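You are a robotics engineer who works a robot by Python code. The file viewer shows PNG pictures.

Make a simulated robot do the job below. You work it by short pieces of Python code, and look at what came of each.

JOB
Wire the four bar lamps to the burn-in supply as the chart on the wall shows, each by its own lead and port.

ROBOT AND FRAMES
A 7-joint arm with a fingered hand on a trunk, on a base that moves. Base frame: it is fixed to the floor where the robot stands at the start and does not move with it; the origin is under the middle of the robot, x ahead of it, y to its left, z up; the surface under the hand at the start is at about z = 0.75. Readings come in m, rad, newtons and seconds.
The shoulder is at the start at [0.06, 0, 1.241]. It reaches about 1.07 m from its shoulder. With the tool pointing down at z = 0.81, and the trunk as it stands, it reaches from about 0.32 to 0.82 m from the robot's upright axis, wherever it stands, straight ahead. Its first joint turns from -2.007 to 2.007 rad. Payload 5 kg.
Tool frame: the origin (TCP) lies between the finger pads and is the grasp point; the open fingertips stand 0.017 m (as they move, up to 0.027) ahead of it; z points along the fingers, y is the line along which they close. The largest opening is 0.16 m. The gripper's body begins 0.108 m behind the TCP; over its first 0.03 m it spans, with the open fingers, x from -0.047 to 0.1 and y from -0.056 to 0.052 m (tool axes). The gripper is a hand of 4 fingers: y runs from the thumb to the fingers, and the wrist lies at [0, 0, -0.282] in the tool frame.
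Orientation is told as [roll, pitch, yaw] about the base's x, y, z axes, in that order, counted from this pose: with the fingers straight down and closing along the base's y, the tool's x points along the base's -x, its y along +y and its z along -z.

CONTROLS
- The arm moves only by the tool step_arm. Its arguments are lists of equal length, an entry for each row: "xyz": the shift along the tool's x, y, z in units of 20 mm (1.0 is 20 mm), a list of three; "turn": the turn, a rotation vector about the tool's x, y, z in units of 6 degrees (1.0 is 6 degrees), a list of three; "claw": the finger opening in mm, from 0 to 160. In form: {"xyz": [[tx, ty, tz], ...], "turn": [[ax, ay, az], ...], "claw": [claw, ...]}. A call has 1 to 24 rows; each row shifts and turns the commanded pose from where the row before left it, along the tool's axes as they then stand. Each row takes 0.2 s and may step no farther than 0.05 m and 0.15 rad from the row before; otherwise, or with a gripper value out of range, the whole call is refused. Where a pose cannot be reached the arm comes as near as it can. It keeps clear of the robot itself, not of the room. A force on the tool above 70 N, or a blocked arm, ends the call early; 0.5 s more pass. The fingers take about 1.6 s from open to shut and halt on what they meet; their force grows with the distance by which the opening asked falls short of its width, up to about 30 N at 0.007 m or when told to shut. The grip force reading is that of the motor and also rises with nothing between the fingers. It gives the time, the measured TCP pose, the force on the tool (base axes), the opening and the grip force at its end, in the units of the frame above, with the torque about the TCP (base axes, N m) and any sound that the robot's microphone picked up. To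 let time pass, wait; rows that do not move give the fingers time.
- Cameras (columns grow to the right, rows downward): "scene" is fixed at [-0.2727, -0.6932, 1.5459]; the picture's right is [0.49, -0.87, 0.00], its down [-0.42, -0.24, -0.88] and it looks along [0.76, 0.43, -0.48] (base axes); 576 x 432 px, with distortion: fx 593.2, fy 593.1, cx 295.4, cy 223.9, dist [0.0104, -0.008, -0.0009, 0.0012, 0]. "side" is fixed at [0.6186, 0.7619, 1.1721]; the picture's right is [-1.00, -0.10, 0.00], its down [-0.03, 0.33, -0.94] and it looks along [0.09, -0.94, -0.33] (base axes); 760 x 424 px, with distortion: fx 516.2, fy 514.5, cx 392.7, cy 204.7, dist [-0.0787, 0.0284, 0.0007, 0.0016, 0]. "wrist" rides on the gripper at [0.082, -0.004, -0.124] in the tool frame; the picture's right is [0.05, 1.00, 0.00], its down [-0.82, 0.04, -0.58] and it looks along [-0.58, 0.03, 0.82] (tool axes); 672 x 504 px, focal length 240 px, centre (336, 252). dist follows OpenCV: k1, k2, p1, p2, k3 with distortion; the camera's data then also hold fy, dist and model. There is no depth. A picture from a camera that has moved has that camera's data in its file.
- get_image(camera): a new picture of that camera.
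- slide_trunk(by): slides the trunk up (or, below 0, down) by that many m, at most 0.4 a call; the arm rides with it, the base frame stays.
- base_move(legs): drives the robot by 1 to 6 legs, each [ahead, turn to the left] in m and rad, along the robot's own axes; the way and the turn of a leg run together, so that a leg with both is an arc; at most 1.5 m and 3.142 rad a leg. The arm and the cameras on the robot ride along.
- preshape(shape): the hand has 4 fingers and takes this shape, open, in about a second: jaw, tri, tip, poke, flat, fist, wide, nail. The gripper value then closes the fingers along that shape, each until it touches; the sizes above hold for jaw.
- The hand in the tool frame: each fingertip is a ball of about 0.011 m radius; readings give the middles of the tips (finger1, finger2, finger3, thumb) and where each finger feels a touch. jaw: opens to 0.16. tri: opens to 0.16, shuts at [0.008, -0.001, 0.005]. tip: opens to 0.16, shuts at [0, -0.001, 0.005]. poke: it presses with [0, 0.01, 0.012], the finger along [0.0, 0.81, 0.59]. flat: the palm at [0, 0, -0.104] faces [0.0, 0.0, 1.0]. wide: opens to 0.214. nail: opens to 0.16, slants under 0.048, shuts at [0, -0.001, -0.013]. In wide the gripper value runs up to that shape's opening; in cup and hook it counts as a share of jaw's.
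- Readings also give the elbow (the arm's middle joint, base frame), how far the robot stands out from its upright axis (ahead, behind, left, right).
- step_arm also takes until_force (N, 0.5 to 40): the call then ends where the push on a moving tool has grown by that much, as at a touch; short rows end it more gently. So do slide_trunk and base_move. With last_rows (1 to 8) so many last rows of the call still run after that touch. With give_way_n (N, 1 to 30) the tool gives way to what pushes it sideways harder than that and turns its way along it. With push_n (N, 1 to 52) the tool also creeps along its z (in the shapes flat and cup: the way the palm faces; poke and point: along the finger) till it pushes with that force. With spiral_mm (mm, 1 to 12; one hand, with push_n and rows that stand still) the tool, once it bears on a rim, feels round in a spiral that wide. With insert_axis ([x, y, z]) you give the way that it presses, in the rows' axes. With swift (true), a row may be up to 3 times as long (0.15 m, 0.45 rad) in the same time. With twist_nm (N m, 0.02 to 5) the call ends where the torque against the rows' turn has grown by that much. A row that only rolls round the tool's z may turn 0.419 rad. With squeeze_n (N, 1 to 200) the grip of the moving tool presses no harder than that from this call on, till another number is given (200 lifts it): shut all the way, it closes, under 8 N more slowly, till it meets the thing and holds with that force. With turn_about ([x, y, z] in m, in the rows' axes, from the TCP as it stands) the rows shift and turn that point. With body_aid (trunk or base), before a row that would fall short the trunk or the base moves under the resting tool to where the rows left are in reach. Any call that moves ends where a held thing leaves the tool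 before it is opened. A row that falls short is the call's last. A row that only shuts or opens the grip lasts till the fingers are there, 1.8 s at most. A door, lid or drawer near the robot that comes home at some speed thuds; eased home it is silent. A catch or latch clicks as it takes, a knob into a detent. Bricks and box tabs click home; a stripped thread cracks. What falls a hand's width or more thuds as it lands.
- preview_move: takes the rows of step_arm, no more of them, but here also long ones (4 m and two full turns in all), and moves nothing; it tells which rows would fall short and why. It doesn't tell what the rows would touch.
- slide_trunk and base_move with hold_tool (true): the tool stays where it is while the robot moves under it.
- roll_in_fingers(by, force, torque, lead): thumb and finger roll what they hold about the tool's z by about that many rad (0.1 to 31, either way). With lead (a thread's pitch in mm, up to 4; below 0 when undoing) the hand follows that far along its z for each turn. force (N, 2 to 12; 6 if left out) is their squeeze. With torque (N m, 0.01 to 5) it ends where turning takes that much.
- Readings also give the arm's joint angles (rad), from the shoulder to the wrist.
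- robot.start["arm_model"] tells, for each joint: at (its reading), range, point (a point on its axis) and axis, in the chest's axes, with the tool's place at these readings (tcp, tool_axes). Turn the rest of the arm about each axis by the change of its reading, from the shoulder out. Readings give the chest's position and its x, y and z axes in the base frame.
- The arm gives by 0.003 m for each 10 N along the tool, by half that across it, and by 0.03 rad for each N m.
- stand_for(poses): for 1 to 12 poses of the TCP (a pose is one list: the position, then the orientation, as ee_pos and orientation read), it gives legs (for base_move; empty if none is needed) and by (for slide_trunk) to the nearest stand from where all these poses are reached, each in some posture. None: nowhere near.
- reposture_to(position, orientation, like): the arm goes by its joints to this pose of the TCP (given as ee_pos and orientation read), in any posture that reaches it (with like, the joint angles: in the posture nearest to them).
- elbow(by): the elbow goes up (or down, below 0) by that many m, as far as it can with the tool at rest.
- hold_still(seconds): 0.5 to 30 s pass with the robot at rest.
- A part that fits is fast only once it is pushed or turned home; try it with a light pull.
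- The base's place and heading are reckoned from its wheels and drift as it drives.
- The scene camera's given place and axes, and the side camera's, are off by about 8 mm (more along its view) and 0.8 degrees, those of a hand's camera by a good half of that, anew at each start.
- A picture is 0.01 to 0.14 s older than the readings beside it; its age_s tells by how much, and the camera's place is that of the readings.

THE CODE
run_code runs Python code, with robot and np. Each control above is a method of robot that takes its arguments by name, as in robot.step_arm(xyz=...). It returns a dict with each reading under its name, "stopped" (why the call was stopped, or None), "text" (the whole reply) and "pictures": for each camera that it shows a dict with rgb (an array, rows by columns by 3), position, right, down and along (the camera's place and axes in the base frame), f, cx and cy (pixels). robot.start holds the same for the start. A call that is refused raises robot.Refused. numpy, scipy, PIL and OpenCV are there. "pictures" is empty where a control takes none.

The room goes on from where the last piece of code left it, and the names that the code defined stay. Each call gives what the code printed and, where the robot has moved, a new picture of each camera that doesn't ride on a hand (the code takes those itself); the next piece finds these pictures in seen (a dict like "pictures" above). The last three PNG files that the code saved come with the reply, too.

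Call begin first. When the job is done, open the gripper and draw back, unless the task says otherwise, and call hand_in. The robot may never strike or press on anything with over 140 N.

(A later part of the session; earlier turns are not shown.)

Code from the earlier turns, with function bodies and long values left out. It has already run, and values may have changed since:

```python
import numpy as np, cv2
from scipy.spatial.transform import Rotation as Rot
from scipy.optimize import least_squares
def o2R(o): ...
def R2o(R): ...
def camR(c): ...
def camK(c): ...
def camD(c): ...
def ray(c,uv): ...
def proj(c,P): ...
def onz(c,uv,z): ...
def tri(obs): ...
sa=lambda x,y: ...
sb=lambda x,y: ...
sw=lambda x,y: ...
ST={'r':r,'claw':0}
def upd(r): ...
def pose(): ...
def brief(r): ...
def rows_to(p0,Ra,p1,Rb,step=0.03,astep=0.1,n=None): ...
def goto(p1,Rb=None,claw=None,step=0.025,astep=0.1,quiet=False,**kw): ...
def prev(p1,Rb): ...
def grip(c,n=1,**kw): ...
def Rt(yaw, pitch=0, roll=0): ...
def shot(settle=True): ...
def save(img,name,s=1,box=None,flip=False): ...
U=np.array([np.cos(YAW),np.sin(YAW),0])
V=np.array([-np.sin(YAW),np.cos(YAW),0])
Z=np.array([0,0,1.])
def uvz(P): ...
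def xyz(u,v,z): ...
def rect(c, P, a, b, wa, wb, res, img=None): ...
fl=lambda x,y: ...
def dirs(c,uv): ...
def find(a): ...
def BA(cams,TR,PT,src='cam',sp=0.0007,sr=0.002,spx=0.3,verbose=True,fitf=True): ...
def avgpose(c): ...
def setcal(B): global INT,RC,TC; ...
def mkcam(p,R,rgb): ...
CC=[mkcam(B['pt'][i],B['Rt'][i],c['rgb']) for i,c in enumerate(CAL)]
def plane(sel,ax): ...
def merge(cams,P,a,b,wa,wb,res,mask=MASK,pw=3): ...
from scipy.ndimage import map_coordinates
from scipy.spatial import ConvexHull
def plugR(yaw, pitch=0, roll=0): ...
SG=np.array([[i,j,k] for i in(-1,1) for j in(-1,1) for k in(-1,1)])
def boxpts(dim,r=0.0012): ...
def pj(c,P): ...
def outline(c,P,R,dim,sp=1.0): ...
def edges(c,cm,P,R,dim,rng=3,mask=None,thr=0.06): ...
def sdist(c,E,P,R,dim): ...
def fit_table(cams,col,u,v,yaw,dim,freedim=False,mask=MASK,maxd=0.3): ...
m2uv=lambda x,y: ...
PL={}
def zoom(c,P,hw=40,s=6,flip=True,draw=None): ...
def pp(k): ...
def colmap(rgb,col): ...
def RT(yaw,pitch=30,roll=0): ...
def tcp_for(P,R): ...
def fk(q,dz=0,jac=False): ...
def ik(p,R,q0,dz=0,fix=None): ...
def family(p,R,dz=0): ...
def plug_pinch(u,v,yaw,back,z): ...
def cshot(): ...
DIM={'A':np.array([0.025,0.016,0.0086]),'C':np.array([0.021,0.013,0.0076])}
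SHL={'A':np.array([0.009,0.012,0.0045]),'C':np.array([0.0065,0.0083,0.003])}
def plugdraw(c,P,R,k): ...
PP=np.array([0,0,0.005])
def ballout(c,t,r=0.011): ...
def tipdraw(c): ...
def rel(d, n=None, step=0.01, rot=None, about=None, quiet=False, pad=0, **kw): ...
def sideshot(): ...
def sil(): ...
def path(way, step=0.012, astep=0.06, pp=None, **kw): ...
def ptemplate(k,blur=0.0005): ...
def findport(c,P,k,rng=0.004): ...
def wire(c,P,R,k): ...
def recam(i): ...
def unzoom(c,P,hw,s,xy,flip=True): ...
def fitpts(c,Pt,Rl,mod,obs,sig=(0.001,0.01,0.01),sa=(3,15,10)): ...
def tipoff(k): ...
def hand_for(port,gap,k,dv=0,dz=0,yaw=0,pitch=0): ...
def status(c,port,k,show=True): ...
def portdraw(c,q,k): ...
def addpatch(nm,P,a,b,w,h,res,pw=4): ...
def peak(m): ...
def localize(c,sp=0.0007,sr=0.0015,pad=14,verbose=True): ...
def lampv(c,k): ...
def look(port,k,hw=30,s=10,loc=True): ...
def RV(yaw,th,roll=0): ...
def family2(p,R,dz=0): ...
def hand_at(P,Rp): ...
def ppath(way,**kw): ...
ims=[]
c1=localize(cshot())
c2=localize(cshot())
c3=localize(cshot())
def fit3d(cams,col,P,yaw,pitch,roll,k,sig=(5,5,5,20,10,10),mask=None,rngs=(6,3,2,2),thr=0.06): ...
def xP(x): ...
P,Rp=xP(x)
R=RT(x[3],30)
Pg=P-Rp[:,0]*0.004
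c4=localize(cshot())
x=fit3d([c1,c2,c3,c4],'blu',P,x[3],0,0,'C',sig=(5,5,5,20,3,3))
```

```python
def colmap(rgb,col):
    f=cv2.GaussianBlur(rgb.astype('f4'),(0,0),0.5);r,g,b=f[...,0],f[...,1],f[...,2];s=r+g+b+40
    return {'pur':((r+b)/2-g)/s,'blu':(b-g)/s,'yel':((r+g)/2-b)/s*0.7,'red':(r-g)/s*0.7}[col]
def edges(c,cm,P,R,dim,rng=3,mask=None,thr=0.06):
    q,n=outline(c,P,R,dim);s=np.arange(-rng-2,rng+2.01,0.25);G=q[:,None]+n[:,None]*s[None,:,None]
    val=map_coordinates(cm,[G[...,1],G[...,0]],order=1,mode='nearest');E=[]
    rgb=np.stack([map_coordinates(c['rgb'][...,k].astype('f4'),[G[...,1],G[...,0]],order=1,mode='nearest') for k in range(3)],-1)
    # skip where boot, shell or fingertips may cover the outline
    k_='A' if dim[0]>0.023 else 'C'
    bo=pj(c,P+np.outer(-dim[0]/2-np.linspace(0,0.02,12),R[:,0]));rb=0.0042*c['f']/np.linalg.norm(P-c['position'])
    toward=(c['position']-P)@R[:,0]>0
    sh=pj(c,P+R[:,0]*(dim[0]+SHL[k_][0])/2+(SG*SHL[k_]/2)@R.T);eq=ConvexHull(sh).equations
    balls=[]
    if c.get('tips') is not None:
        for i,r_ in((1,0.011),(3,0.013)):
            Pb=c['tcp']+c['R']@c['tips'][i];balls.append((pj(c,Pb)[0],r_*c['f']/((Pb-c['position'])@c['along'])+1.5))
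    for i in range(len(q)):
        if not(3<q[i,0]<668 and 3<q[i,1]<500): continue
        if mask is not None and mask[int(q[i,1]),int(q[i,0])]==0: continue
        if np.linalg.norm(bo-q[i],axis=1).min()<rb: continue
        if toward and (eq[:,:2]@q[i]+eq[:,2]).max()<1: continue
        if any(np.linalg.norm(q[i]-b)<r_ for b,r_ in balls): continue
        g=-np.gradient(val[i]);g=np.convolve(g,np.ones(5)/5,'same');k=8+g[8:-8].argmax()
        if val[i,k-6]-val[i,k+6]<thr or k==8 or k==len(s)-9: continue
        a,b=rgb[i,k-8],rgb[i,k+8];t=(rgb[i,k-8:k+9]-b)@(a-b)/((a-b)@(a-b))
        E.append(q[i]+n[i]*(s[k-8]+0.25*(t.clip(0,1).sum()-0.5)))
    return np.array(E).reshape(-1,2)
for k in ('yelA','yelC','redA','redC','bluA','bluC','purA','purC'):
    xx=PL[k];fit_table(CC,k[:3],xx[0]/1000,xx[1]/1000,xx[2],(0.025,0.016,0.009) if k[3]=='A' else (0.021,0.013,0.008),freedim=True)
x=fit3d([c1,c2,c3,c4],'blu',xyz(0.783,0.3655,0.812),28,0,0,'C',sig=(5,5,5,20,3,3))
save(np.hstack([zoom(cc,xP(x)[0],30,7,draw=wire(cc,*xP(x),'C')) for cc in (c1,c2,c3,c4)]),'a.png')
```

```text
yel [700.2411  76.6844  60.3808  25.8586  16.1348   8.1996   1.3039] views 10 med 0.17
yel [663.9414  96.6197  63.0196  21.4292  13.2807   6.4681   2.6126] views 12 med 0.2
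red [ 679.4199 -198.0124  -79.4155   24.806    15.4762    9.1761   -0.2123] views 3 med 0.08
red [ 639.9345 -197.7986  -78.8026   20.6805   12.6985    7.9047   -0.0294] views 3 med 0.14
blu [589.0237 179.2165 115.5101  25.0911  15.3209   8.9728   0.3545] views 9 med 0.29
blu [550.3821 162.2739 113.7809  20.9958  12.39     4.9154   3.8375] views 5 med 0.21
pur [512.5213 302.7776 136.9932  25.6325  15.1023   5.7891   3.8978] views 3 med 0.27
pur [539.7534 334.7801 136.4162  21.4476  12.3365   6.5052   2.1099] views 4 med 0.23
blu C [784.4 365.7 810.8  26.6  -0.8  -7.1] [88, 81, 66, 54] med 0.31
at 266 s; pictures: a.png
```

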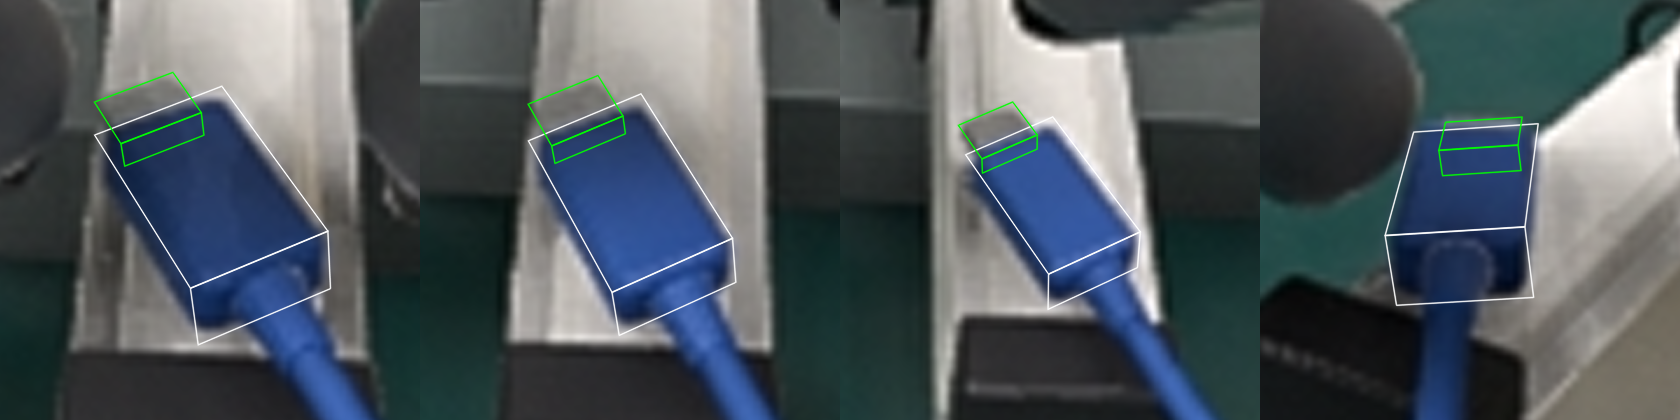

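```python
DIM={'A':np.array([0.025,0.0155,0.0085]),'C':np.array([0.021,0.0125,0.007])}
x=fit3d([c1,c2,c3,c4],'blu',xP(x)[0],27,0,0,'C',sig=(5,5,5,20,2,2));P=xP(x)[0];Rp=plugR(x[3])
def pinch_err(c,P,Rp):
    t=c['tips'];mid=(t[1]+t[3])/2+[0,0.001,0];return Rp.T@(c['tcp']+c['R']@mid-P)
e=pinch_err(c4,P,Rp);print(e*1000)
r=rel(Rp@np.array([-0.004-e[0],-e[1],0]),n=3)
c=localize(cshot());e=pinch_err(c,P,Rp);print(e*1000)
r=rel(Rp@np.array([-0.004-e[0],-e[1],-e[2]-0.001]),n=12,until_force=2)
c=localize(cshot());e=pinch_err(c,P,Rp);print(e*1000)
save(zoom(c,P,50,8,draw=tipdraw(c)),'b.png')
```

```text
blu C [783.8 365.7 811.4  27.3   1.   -0.3] [87, 79, 65, 56] med 0.11
[-0.0348 -7.6745 12.0709]
t 266.9 pos [0.8455, 0.1429, 0.8276] ori [0.002, -0.521, 0.203] F [0.0, -0.5, 0.5] T [0.0, -0.01, 0.03] w 0.0234 gf 0.0 stop: None []
loc ['white', 'gold', 'ch', 'ch', 'ch', 'ch'] shift uvz [-0.32 -0.03  0.55] rms px 0.06
[-3.899   1.8332 11.9676]
t 270.4 pos [0.8465, 0.1426, 0.8186] ori [0.003, -0.521, 0.201] F [0.9, 0.7, -0.2] T [0.07, 0.0, -0.01] w 0.0258 gf 0.0 stop: stopped in row 12: the force on the tool changed by as much as was asked; the commanded pose now lies on the row's line, as far along as the tool got ['touch: [-, [0.0065, 0.0162, 0.0094], -, -]', "stopped in row 12: the force on the tool changed by as much as was asked; the commanded pose now lies on the row's line, as far along as the tool got"]
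loc ['white', 'gold', 'ch', 'ch', 'ch', 'ch'] shift uvz [-0.29 -0.19 -0.03] rms px 1.15
[-4.0562  1.9068  2.4868]
at 271 s; pictures: scene, side, b.png
```

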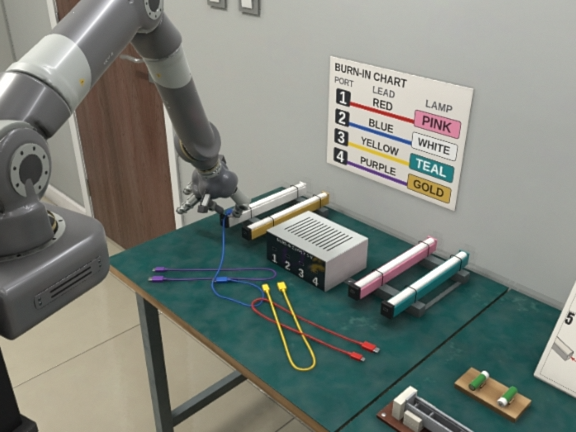

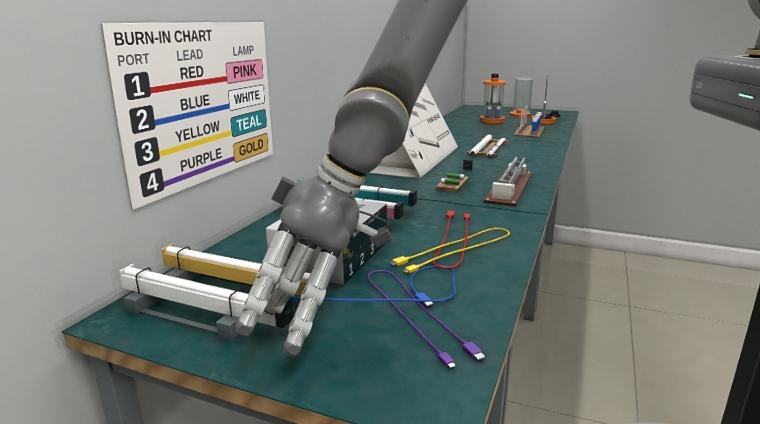

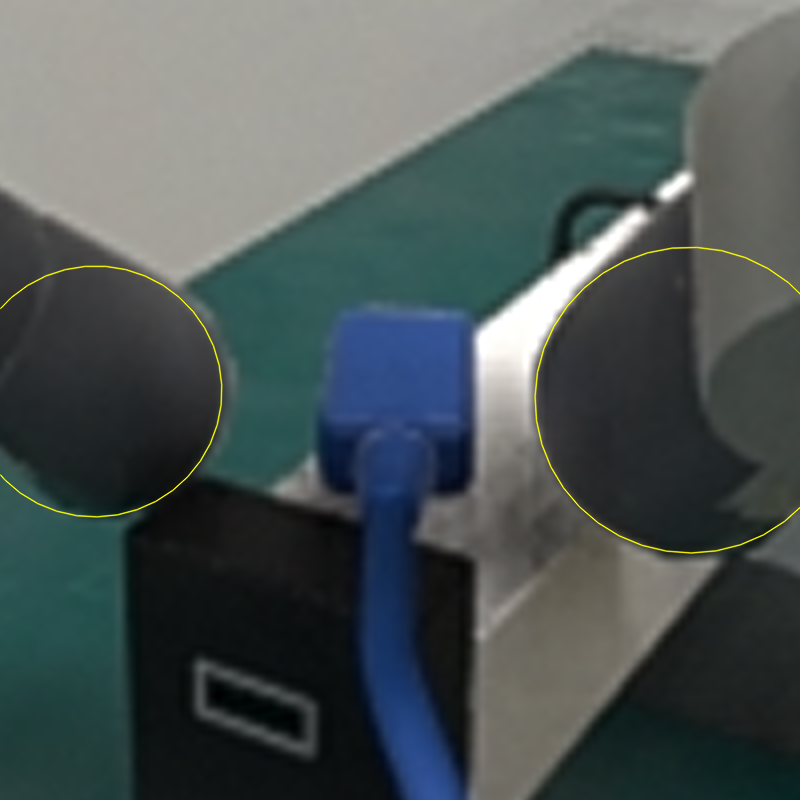

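```python
r=rel(Rp@np.array([0.002,-0.001,0.0015]),n=2)
r=grip(0,n=3,squeeze_n=8);brief(r);print(r['fingertips'])
c=localize(cshot());im1=zoom(c,P,40,8,draw=tipdraw(c));print(pinch_err(c,P,Rp)*1000)
r=rel([0,0,0.008],n=4)
c=localize(cshot());im2=zoom(c,c['tcp']+c['R']@PP,40,8,draw=tipdraw(c));brief(ST['r'])
save(np.hstack([im1,im2]),'b.png')
```

```text
t 271.4 pos [0.8459, 0.1406, 0.8186] ori [0.003, -0.521, 0.201] F [-1.2, 0.8, 0.9] T [0.05, 0.02, -0.02] w 0.0236 gf 0.1 stop: None ['touch: [-, [0.0062, 0.0157, 0.0104], -, -]']
t 272.9 pos [0.8477, 0.1413, 0.8203] ori [0.003, -0.523, 0.201] F [0.7, 1.6, 2.3] T [0.04, -0.02, -0.03] w 0.0159 gf 7.6 stop: None ['mean force: [0.07, 0.87, 1.02]', 'touch: [-, [0.0049, 0.0137, 0.0084], -, [0.0022, -0.0066, 0.0075]]']
[[0.0303, 0.1142, -0.0055], [-0.0002, 0.0182, 0.0048], [-0.0308, 0.1143, -0.0061], [-0.0002, -0.0166, 0.0028]]
loc ['white', 'gold', 'ch', 'ch', 'ch', 'ch'] shift uvz [-0.25 -0.25 -0.14] rms px 0.81
[-2.985   3.1101  5.9691]
t 274.8 pos [0.848, 0.1382, 0.8265] ori [0.003, -0.521, 0.201] F [-0.2, 0.1, 0.4] T [0.01, 0.02, 0.02] w 0.0129 gf 3.9 stop: None ['touch: [-, [-0.0003, 0.0082, 0.0065], -, [0.001, -0.0047, 0.0052]]']
loc ['white', 'gold', 'ch', 'ch', 'ch', 'ch'] shift uvz [-0.39  0.39 -0.62] rms px 0.48
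t 275.3 pos [0.8482, 0.1384, 0.8266] ori [0.003, -0.521, 0.201] F [-0.4, -0.8, 0.0] T [-0.01, 0.0, 0.0] w 0.0128 gf 3.4 stop: None ['mean force: [-0.22, -0.3, -0.61]', 'touch: [-, [0.0002, 0.0081, 0.0058], -, [0.0009, -0.0057, 0.005]]']
at 275 s; pictures: scene, side, b.png
```

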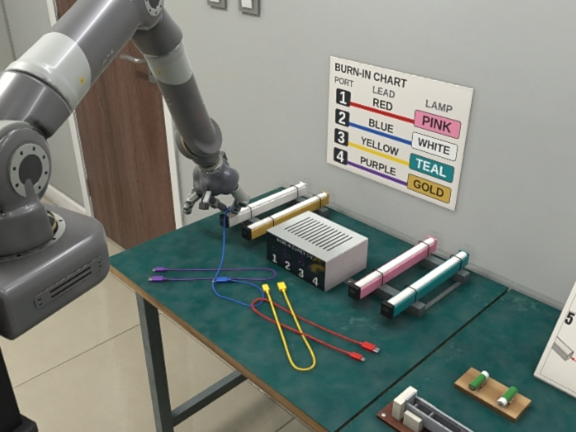

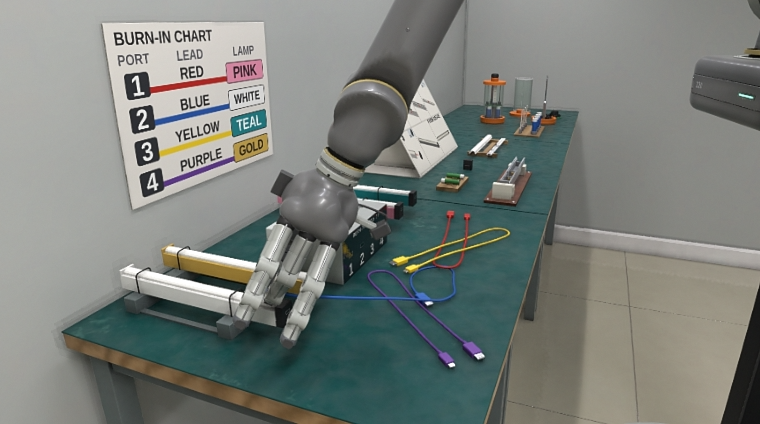

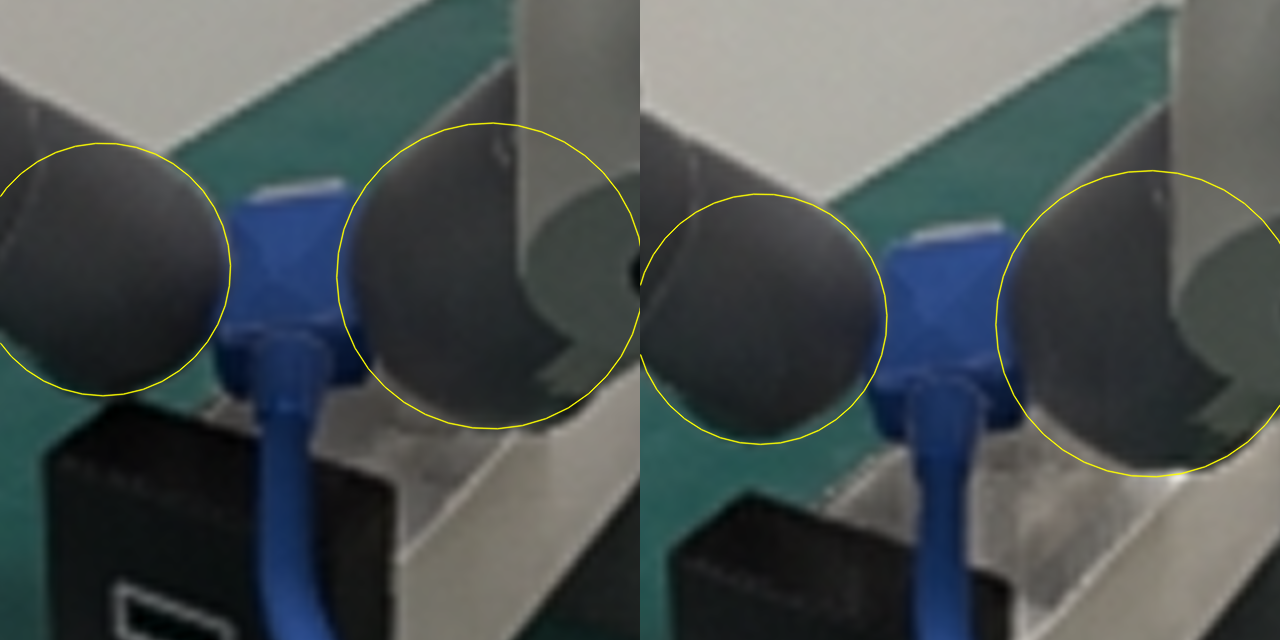

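```python
ims=[]
for sq in (15,200):
    r=grip(0,n=4,squeeze_n=sq);c=localize(cshot(),verbose=False);brief(ST['r']);print(ST['r']['fingertips']);ims.append(zoom(c,c['tcp']+c['R']@PP,40,8))
save(np.hstack(ims),'b.png')
```

```text
t 276.6 pos [0.8482, 0.1383, 0.8266] ori [0.003, -0.521, 0.201] F [-0.1, -0.3, -0.2] T [0.0, 0.01, -0.03] w 0.0126 gf 7.3 stop: None ['mean force: [-0.43, -0.26, -0.16]', 'touch: [-, [0.0003, 0.0082, 0.0062], -, [0.0006, -0.0042, 0.0047]]']
[[0.0302, 0.0963, 0.0038], [-0.0005, 0.0167, 0.0068], [-0.03, 0.0947, 0.0045], [-0.0003, -0.0156, 0.0034]]
t 278.0 pos [0.8482, 0.1383, 0.8266] ori [0.003, -0.521, 0.201] F [-0.3, 0.1, 0.7] T [0.01, -0.01, 0.01] w 0.011 gf 14.1 stop: None ['mean force: [-0.66, -0.41, -0.6]', 'touch: [-, [0.0005, 0.0095, 0.0055], -, [0.0008, -0.0035, 0.005]]']
[[0.0299, 0.0952, 0.0043], [-0.0005, 0.0169, 0.0064], [-0.0299, 0.0932, 0.004], [-0.0006, -0.0144, 0.0032]]
at 278 s; pictures: scene, side, b.png
```

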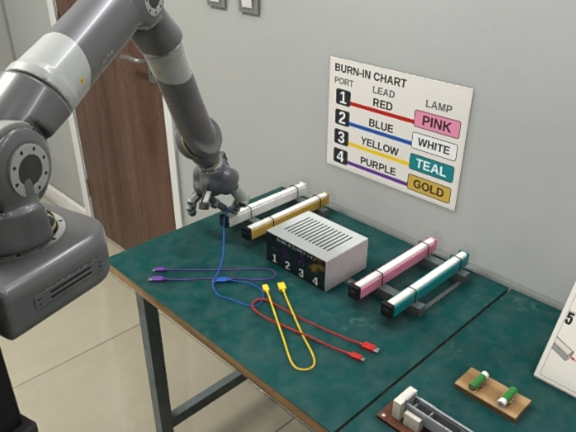

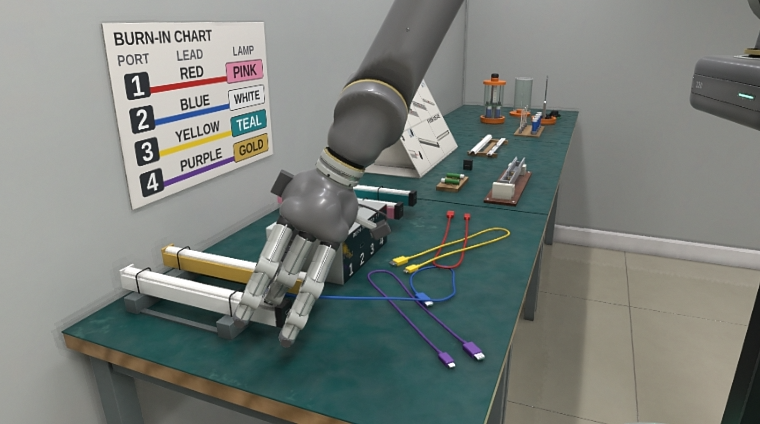

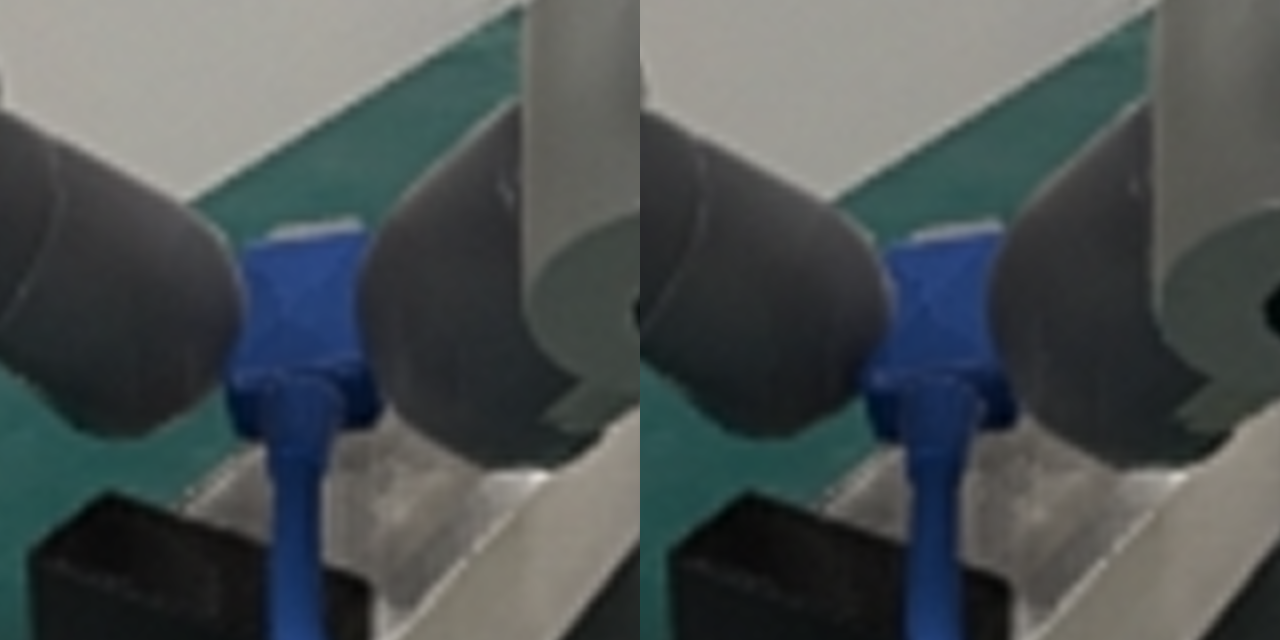

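```python
def fit_hand(c,col,k,Pt,Rl,sig=(0.001,0.004,0.004),sa=(10,8,6),rngs=(4,3,2,2),extra=None):
    cm=colmap(c['rgb'],col);x=np.zeros(6)
    def g(x): return Pt+Rl@x[:3]/1000,Rl@Rot.from_rotvec(x[3:],degrees=True).as_matrix()
    def w(x): P,R=g(x);return c['tcp']+c['R']@P,c['R']@R,DIM[k]
    for rng in rngs:
        E=edges(c,cm,*w(x),rng)
        def f(x):
            o=[sdist(c,E,*w(x))/0.4,x[:3]/1000/sig,x[3:]/sa]
            if extra is not None:
                P,R,_=w(x);o.append(((pj(c,P+np.array(extra[0])@R.T)-extra[1])/0.2).ravel())
            return np.concatenate(o)
        s=least_squares(lambda d:f(x+d),np.zeros(6),loss='soft_l1');x=x+s.x
    print('hand fit d',x.round(1),len(E),'med',np.median(np.abs(s.fun[:len(E)])*0.4).round(2));return g(x)
HP0=c['R'].T@(P-c['tcp'])
HR=c['R'].T@plugR(27.3,0,-12);HP=PP+c['R'].T@(Rp@np.array([0.003,0.002,-0.003]))
HP,HR=fit_hand(c,'blu','C',HP,HR)
im1=zoom(c,c['tcp']+c['R']@PP,30,12,draw=wire(c,c['tcp']+c['R']@HP,c['R']@HR,'C'))
r=rel([0,0,0.006],n=2)
r=ppath([((0.72,0.3643,0.83),10),((0.715,0.3643,0.7958),0)],step=0.008,astep=0.04)
c=localize(cshot());HP,HR=fit_hand(c,'blu','C',HP,HR);status(c,'white','C');print(HP)
im2=zoom(c,c['tcp']+c['R']@PP,30,12,draw=wire(c,c['tcp']+c['R']@HP,c['R']@HR,'C'))
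save(np.hstack([im1,im2]),'b.png');save(zoom(c,c['tcp']+c['R']@PP,50,10),'a.png')
```

```text
hand fit d [-0.  -0.7 -0.1  2.6 -6.3  0.6] 21 med 0.1
t 278.8 pos [0.8483, 0.1379, 0.8324] ori [0.003, -0.521, 0.201] F [0.2, 0.1, -0.2] T [0.0, 0.0, -0.01] w 0.011 gf 13.2 stop: None ['touch: [-, [0.0002, 0.0102, 0.0059], -, [0.0008, -0.0044, 0.0051]]']
t 282.3 pos [0.7819, 0.1584, 0.8049] ori [0.182, -0.406, -0.379] F [-0.5, -0.9, -0.1] T [-0.02, 0.0, -0.02] w 0.0106 gf 13.5 stop: None ['touch: [-, [0.0009, 0.0096, 0.007], -, [0.0011, -0.0036, 0.0053]]']
q [-0.398, 1.023, -0.133, 1.737, 0.349, -0.047, -1.206]
loc ['d1', 'p1', 'd2', 't', 'white', 'ch'] shift uvz [-0.32 -0.16  0.51] rms px 0.18
hand fit d [-0.  -0.5  0.2 -7.7 -5.3 -5.3] 22 med 0.18
port score 0.59 off [-0.      0.131   0.0931] tip-port mm [-26.5577  -0.2819   3.3501] yaw,pitch(down+),roll [-4.9 -5.8 -7.5]
[-0.0012  0.0009  0.0088]
at 283 s; pictures: scene, side, b.png, a.png
```

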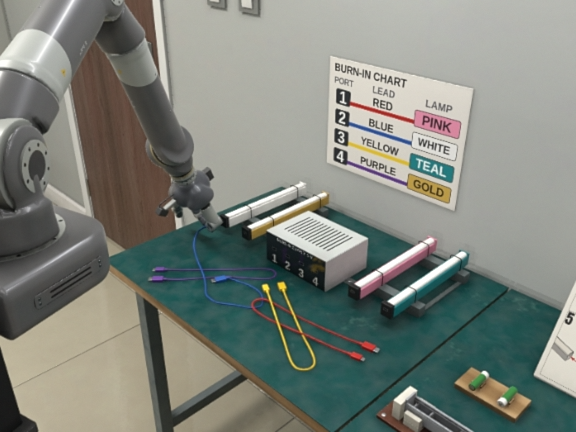

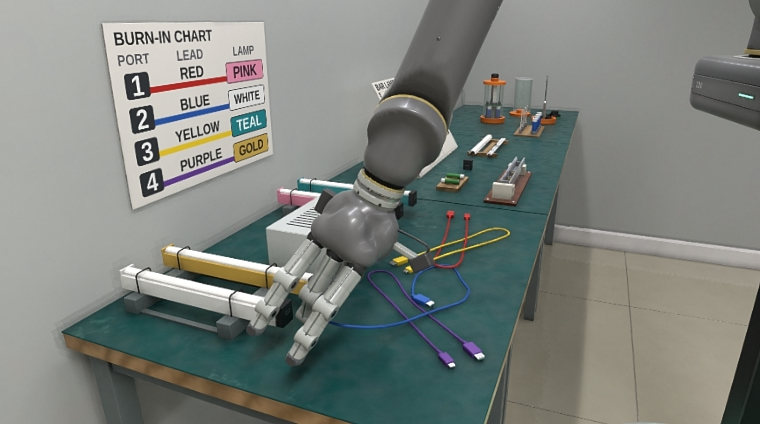

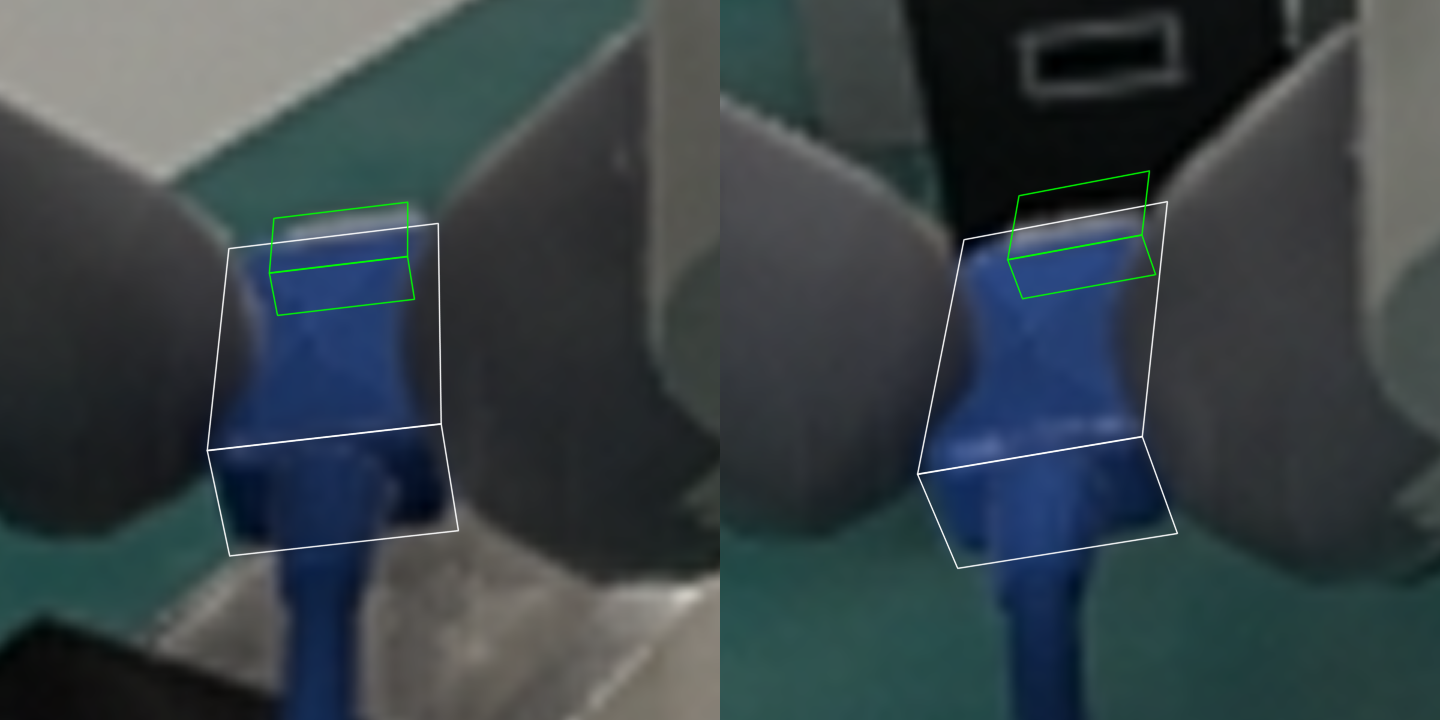

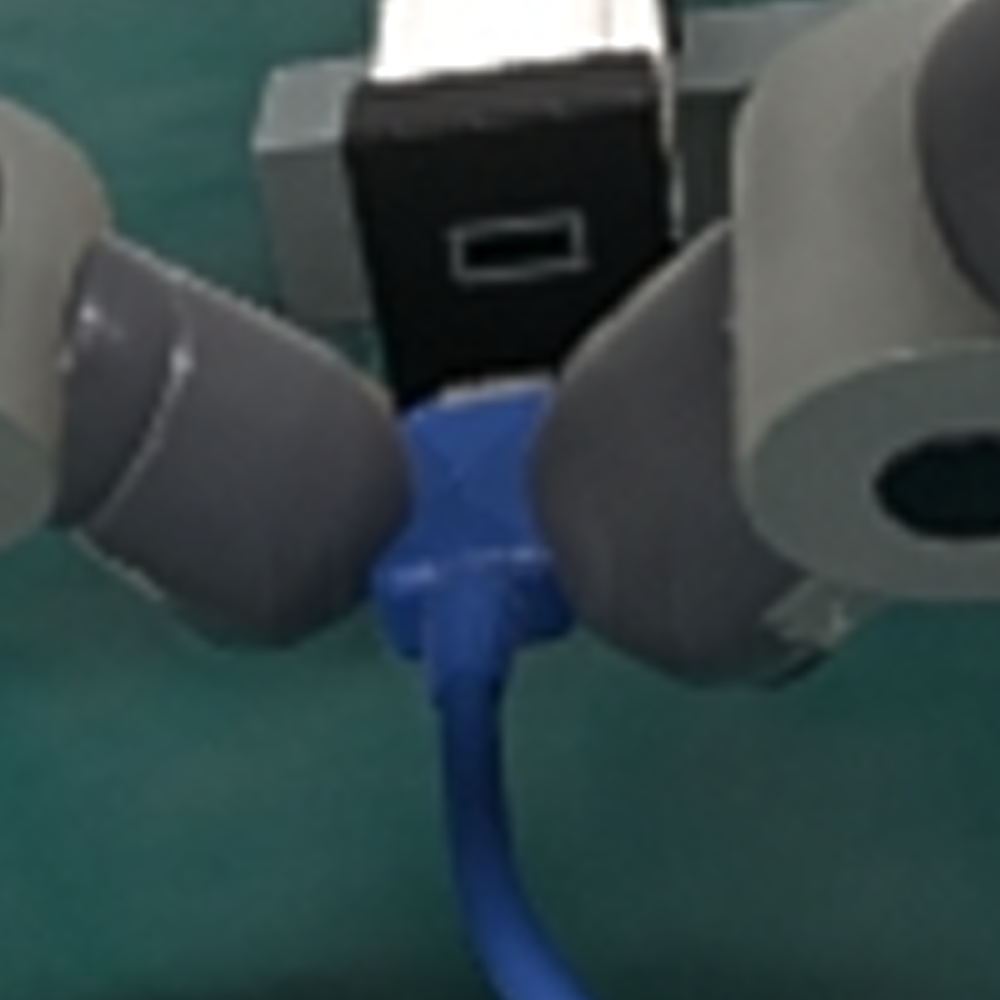

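```python
L,Wd,H=DIM['C']
obs=np.array([unzoom(c,c['tcp']+c['R']@PP,30,12,p) for p in [(350,218),(204,460),(438,430),(228,562),(458,530)]])
HR=c['R'].T@plugR(-2,0,-1.5)
HP,HR=fitpts(c,HP,HR,[[L/2+0.0065,0,0.0015],[-L/2,Wd/2,H/2],[-L/2,-Wd/2,H/2],[-L/2,Wd/2,-H/2],[-L/2,-Wd/2,-H/2]],obs,sig=(0.0007,0.01,0.01),sa=(2,15,10))
e,Rw,q=status(c,'white','C')
def align(c,port,k,gap,dv=0,dz=0,pitch=0,yaw=0,**kw):
    e,Rw,q=status(c,port,k);Rd=plugR(-0.15+yaw,pitch);rot=Rot.from_matrix(Rd@(c['R']@HR).T).as_rotvec()
    return rel(xyz(-gap-e[0],dv-e[1],dz-e[2]),step=0.006,rot=rot,about=HP+HR@tipoff(k),**kw)
r=align(c,'white','C',0.008)
c,e,im1=look('white','C',s=12)
save(np.hstack([im1,zoom(c,c['tcp'],30,12)]),'a.png')
```

```text
d [ 0.0287  0.3626 -0.6452] [-0.4579  0.318   0.5083] res [ 0.2  0.2 -0.1  0.7  0.5  0.6 -0.8 -0.2  0.1 -1.3]
port score 0.59 off [-0.      0.131   0.0931] tip-port mm [-26.37     1.1164   0.8846] yaw,pitch(down+),roll [-1.4  0.3 -2. ]
port score 0.59 off [-0.      0.131   0.0931] tip-port mm [-26.37     1.1164   0.8846] yaw,pitch(down+),roll [-1.4  0.3 -2. ]
t 284.0 pos [0.8006, 0.1546, 0.802] ori [0.222, -0.408, -0.374] F [-0.5, 0.8, 0.1] T [-0.05, 0.0, 0.0] w 0.0108 gf 13.6 stop: None ['touch: [-, [0.0015, 0.0084, 0.0068], -, [0.001, -0.0045, 0.0055]]']
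port score 0.33 off [0. 0. 0.] tip-port mm [-7.695   0.4504 -1.0018] yaw,pitch(down+),roll [-0.2 -0.   0.2]
   meanF ['mean force: [0.2, 0.2, -0.17]', 'touch: [-, [0.0013, 0.0089, 0.0068], -, [0.001, -0.0036, 0.0057]]'] 0.0107 14.0
at 284 s; pictures: scene, side, a.png
```

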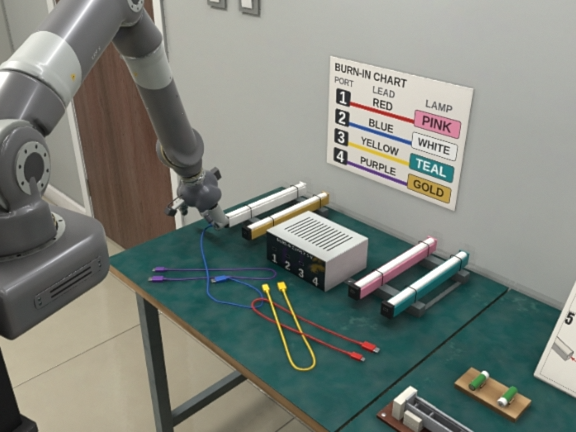

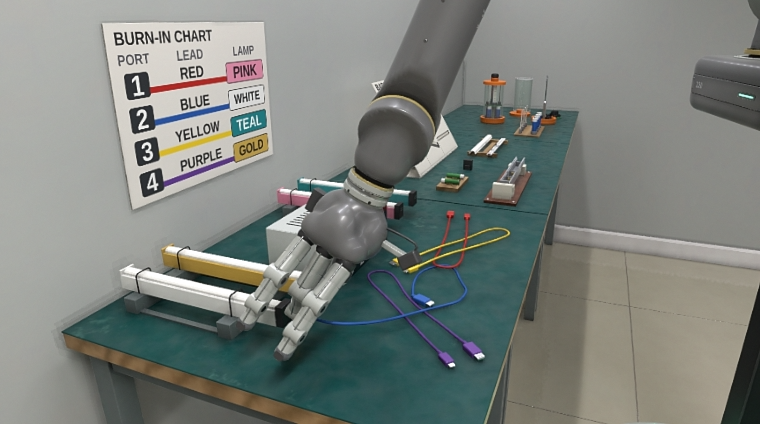

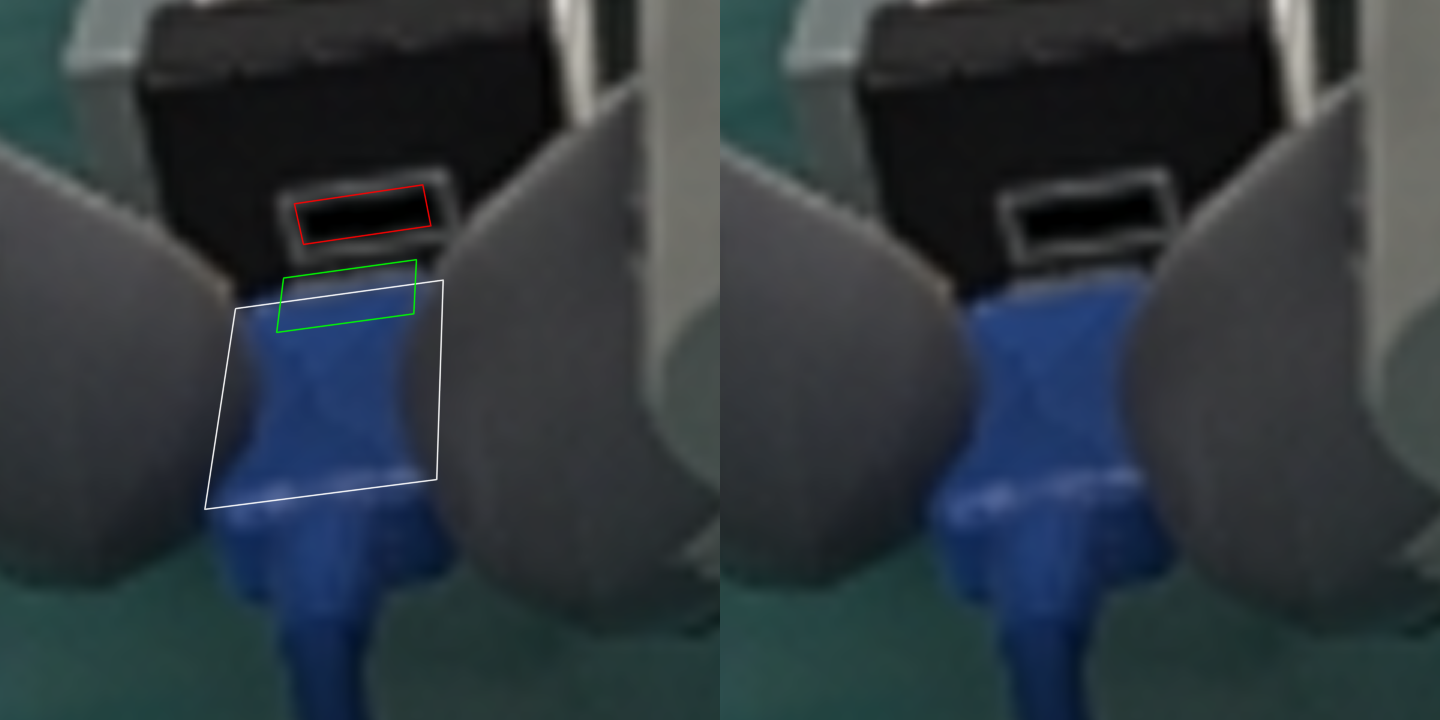

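```python
HP=HP-HR[:,2]*0.00045
r=rel(xyz(0.005,-0.0005,0.0014),n=2)
c,e,im1=look('white','C')
r=rel(xyz(0.007,-e[1]*0.7,-e[2]*0.7),n=7,until_force=5)
c,e,im2=look('white','C')
save(np.hstack([im1,im2,zoom(c,c['tcp'],30,10)]),'a.png')
```

```text
t 285.1 pos [0.8041, 0.1506, 0.8045] ori [0.223, -0.409, -0.376] F [0.0, 0.6, 0.3] T [-0.04, -0.01, 0.04] w 0.0107 gf 13.2 stop: None ['touch: [-, [0.0009, 0.0087, 0.0072], -, [0.0004, -0.0035, 0.0057]]']
port score 0.12 off [0. 0. 0.] tip-port mm [-3.6504 -0.5056  0.0869] yaw,pitch(down+),roll [-0.2  0.   0.2]
   meanF ['mean force: [-0.14, 0.26, 0.01]', 'touch: [-, [0.0004, 0.0097, 0.007], -, [0.0011, -0.0041, 0.0055]]'] 0.0107 13.3
t 288.1 pos [0.8091, 0.1499, 0.803] ori [0.223, -0.409, -0.376] F [-2.0, -0.4, -1.3] T [0.0, 0.04, 0.04] w 0.0064 gf 29.9 stop: stopped in row 7: the force on the tool changed by as much as was asked; the commanded pose now lies on the row's line, as far along as the tool got ['touch: [-, [-0.0009, 0.0078, 0.0137], -, [-0.0004, 0.0002, 0.0068]]', "stopped in row 7: the force on the tool changed by as much as was asked; the commanded pose now lies on the row's line, as far along as the tool got"]
port score 0.01 off [0. 0. 0.] tip-port mm [ 1.6142 -0.5273 -0.3917] yaw,pitch(down+),roll [-0.2  0.1  0.2]
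   meanF ['mean force: [-1.28, -0.11, -1.33]', 'touch: [-, [0.001, 0.0067, 0.0143], -, [0.0002, -0.0005, 0.0062]]'] 0.0062 19.6
at 289 s; pictures: scene, side, a.png
```

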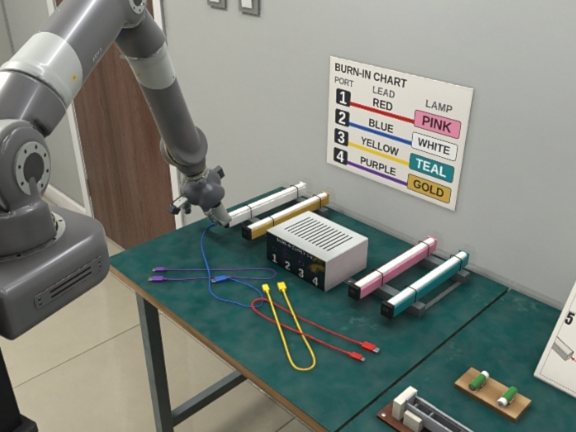

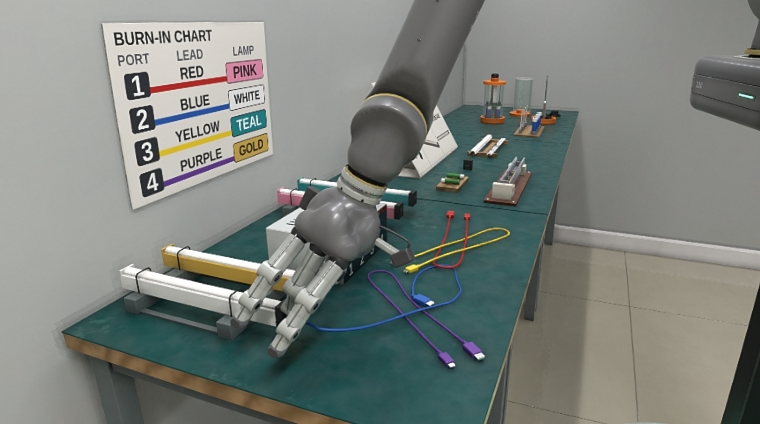

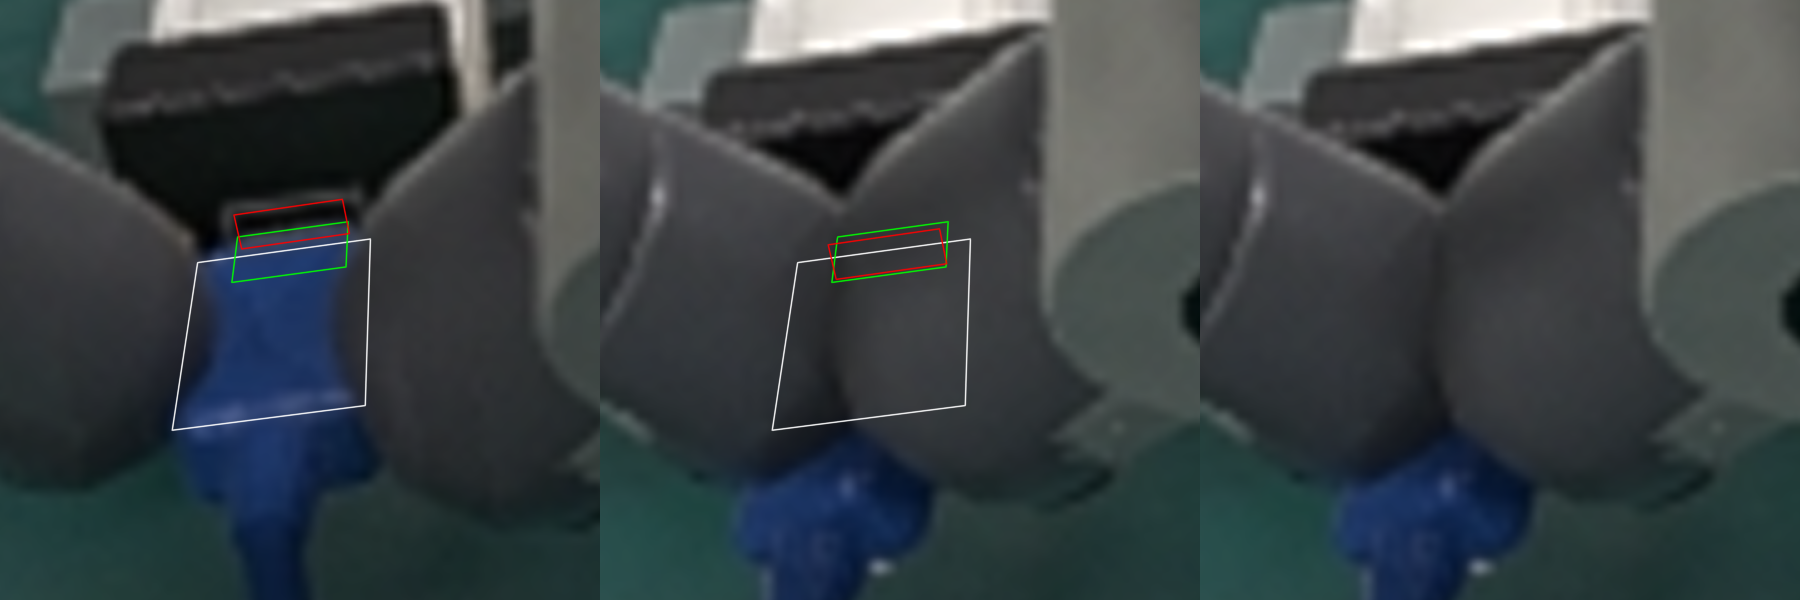

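```python
r=rel(xyz(-0.010,0,0),n=5,squeeze_n=8)
c=cshot();im1=zoom(c,c['tcp'],40,8);brief(ST['r'])
save(im1,'a.png')
```

```text
t 290.2 pos [0.8006, 0.1531, 0.8057] ori [0.223, -0.409, -0.376] F [-0.2, 0.2, -1.2] T [0.03, -0.01, 0.0] w 0.0056 gf 4.1 stop: None ['touch: [-, [-0.0015, 0.0077, 0.0162], -, [0.0011, -0.0019, 0.0088]]']
t 290.7 pos [0.8005, 0.1533, 0.8058] ori [0.223, -0.409, -0.376] F [0.0, 0.1, -0.1] T [-0.04, 0.02, -0.02] w 0.0056 gf 3.2 stop: None ['mean force: [0.04, 0.0, 0.6]', 'touch: [-, [-0.0012, 0.0074, 0.0156], -, [0.0009, -0.0025, 0.0087]]']
at 291 s; pictures: scene, side, a.png
```

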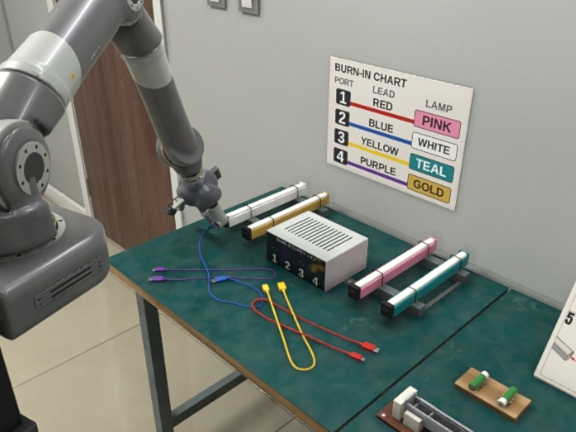

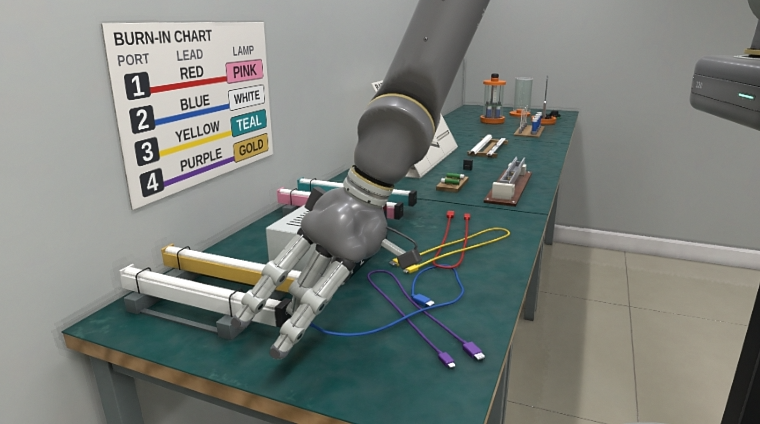

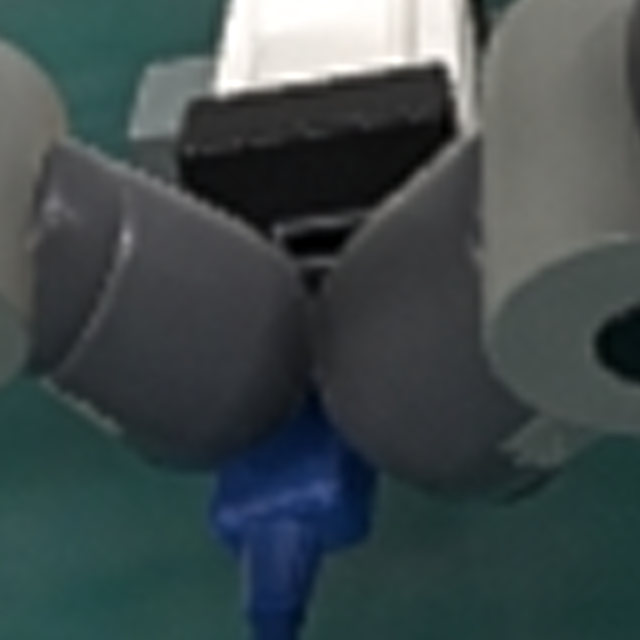

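```python
PG=np.array([0,0,0.014])
r=path([(xyz(0.69,0.37,0.785),RT(15,10,3)),(xyz(0.66,0.39,0.766),RT(50,0,3))],pp=PG,step=0.01)
c=cshot();im1=zoom(c,c['tcp'],40,6)
# left and near edge of the table from the calibration views
for uv in [(540,445),(395,610),(55,1005)]: print(uvz(onz(CC[12],fl(*uv),0.75)))
for uv in [(112,208),(165,620),(212,1000),(620,1000),(1000,640)]: print(uvz(onz(CC[17],fl(*uv),0.75)))
save(c['rgb'],'w.png',2,flip=True)
```

```text
t 294.8 pos [0.7395, 0.1968, 0.7788] ori [0.049, 0.001, 0.603] F [-0.3, 0.5, -0.5] T [0.05, -0.01, -0.02] w 0.002 gf 3.7 stop: None ['touch: [-, [0.0002, 0.0077, 0.0133], -, [-0.0003, 0.0, 0.0083]]']
q [-0.229, 1.157, 0.11, 1.377, -0.278, 0.73, -2.018]
[1.0728 0.4816 0.75  ]
[0.7729 0.4762 0.75  ]
[0.608  0.4714 0.75  ]
[1.0837 0.4775 0.75  ]
[0.6614 0.4791 0.75  ]
[0.5331 0.48   0.75  ]
[0.4698 0.3938 0.75  ]
[0.466  0.2264 0.75  ]
at 295 s; pictures: scene, side, w.png
```

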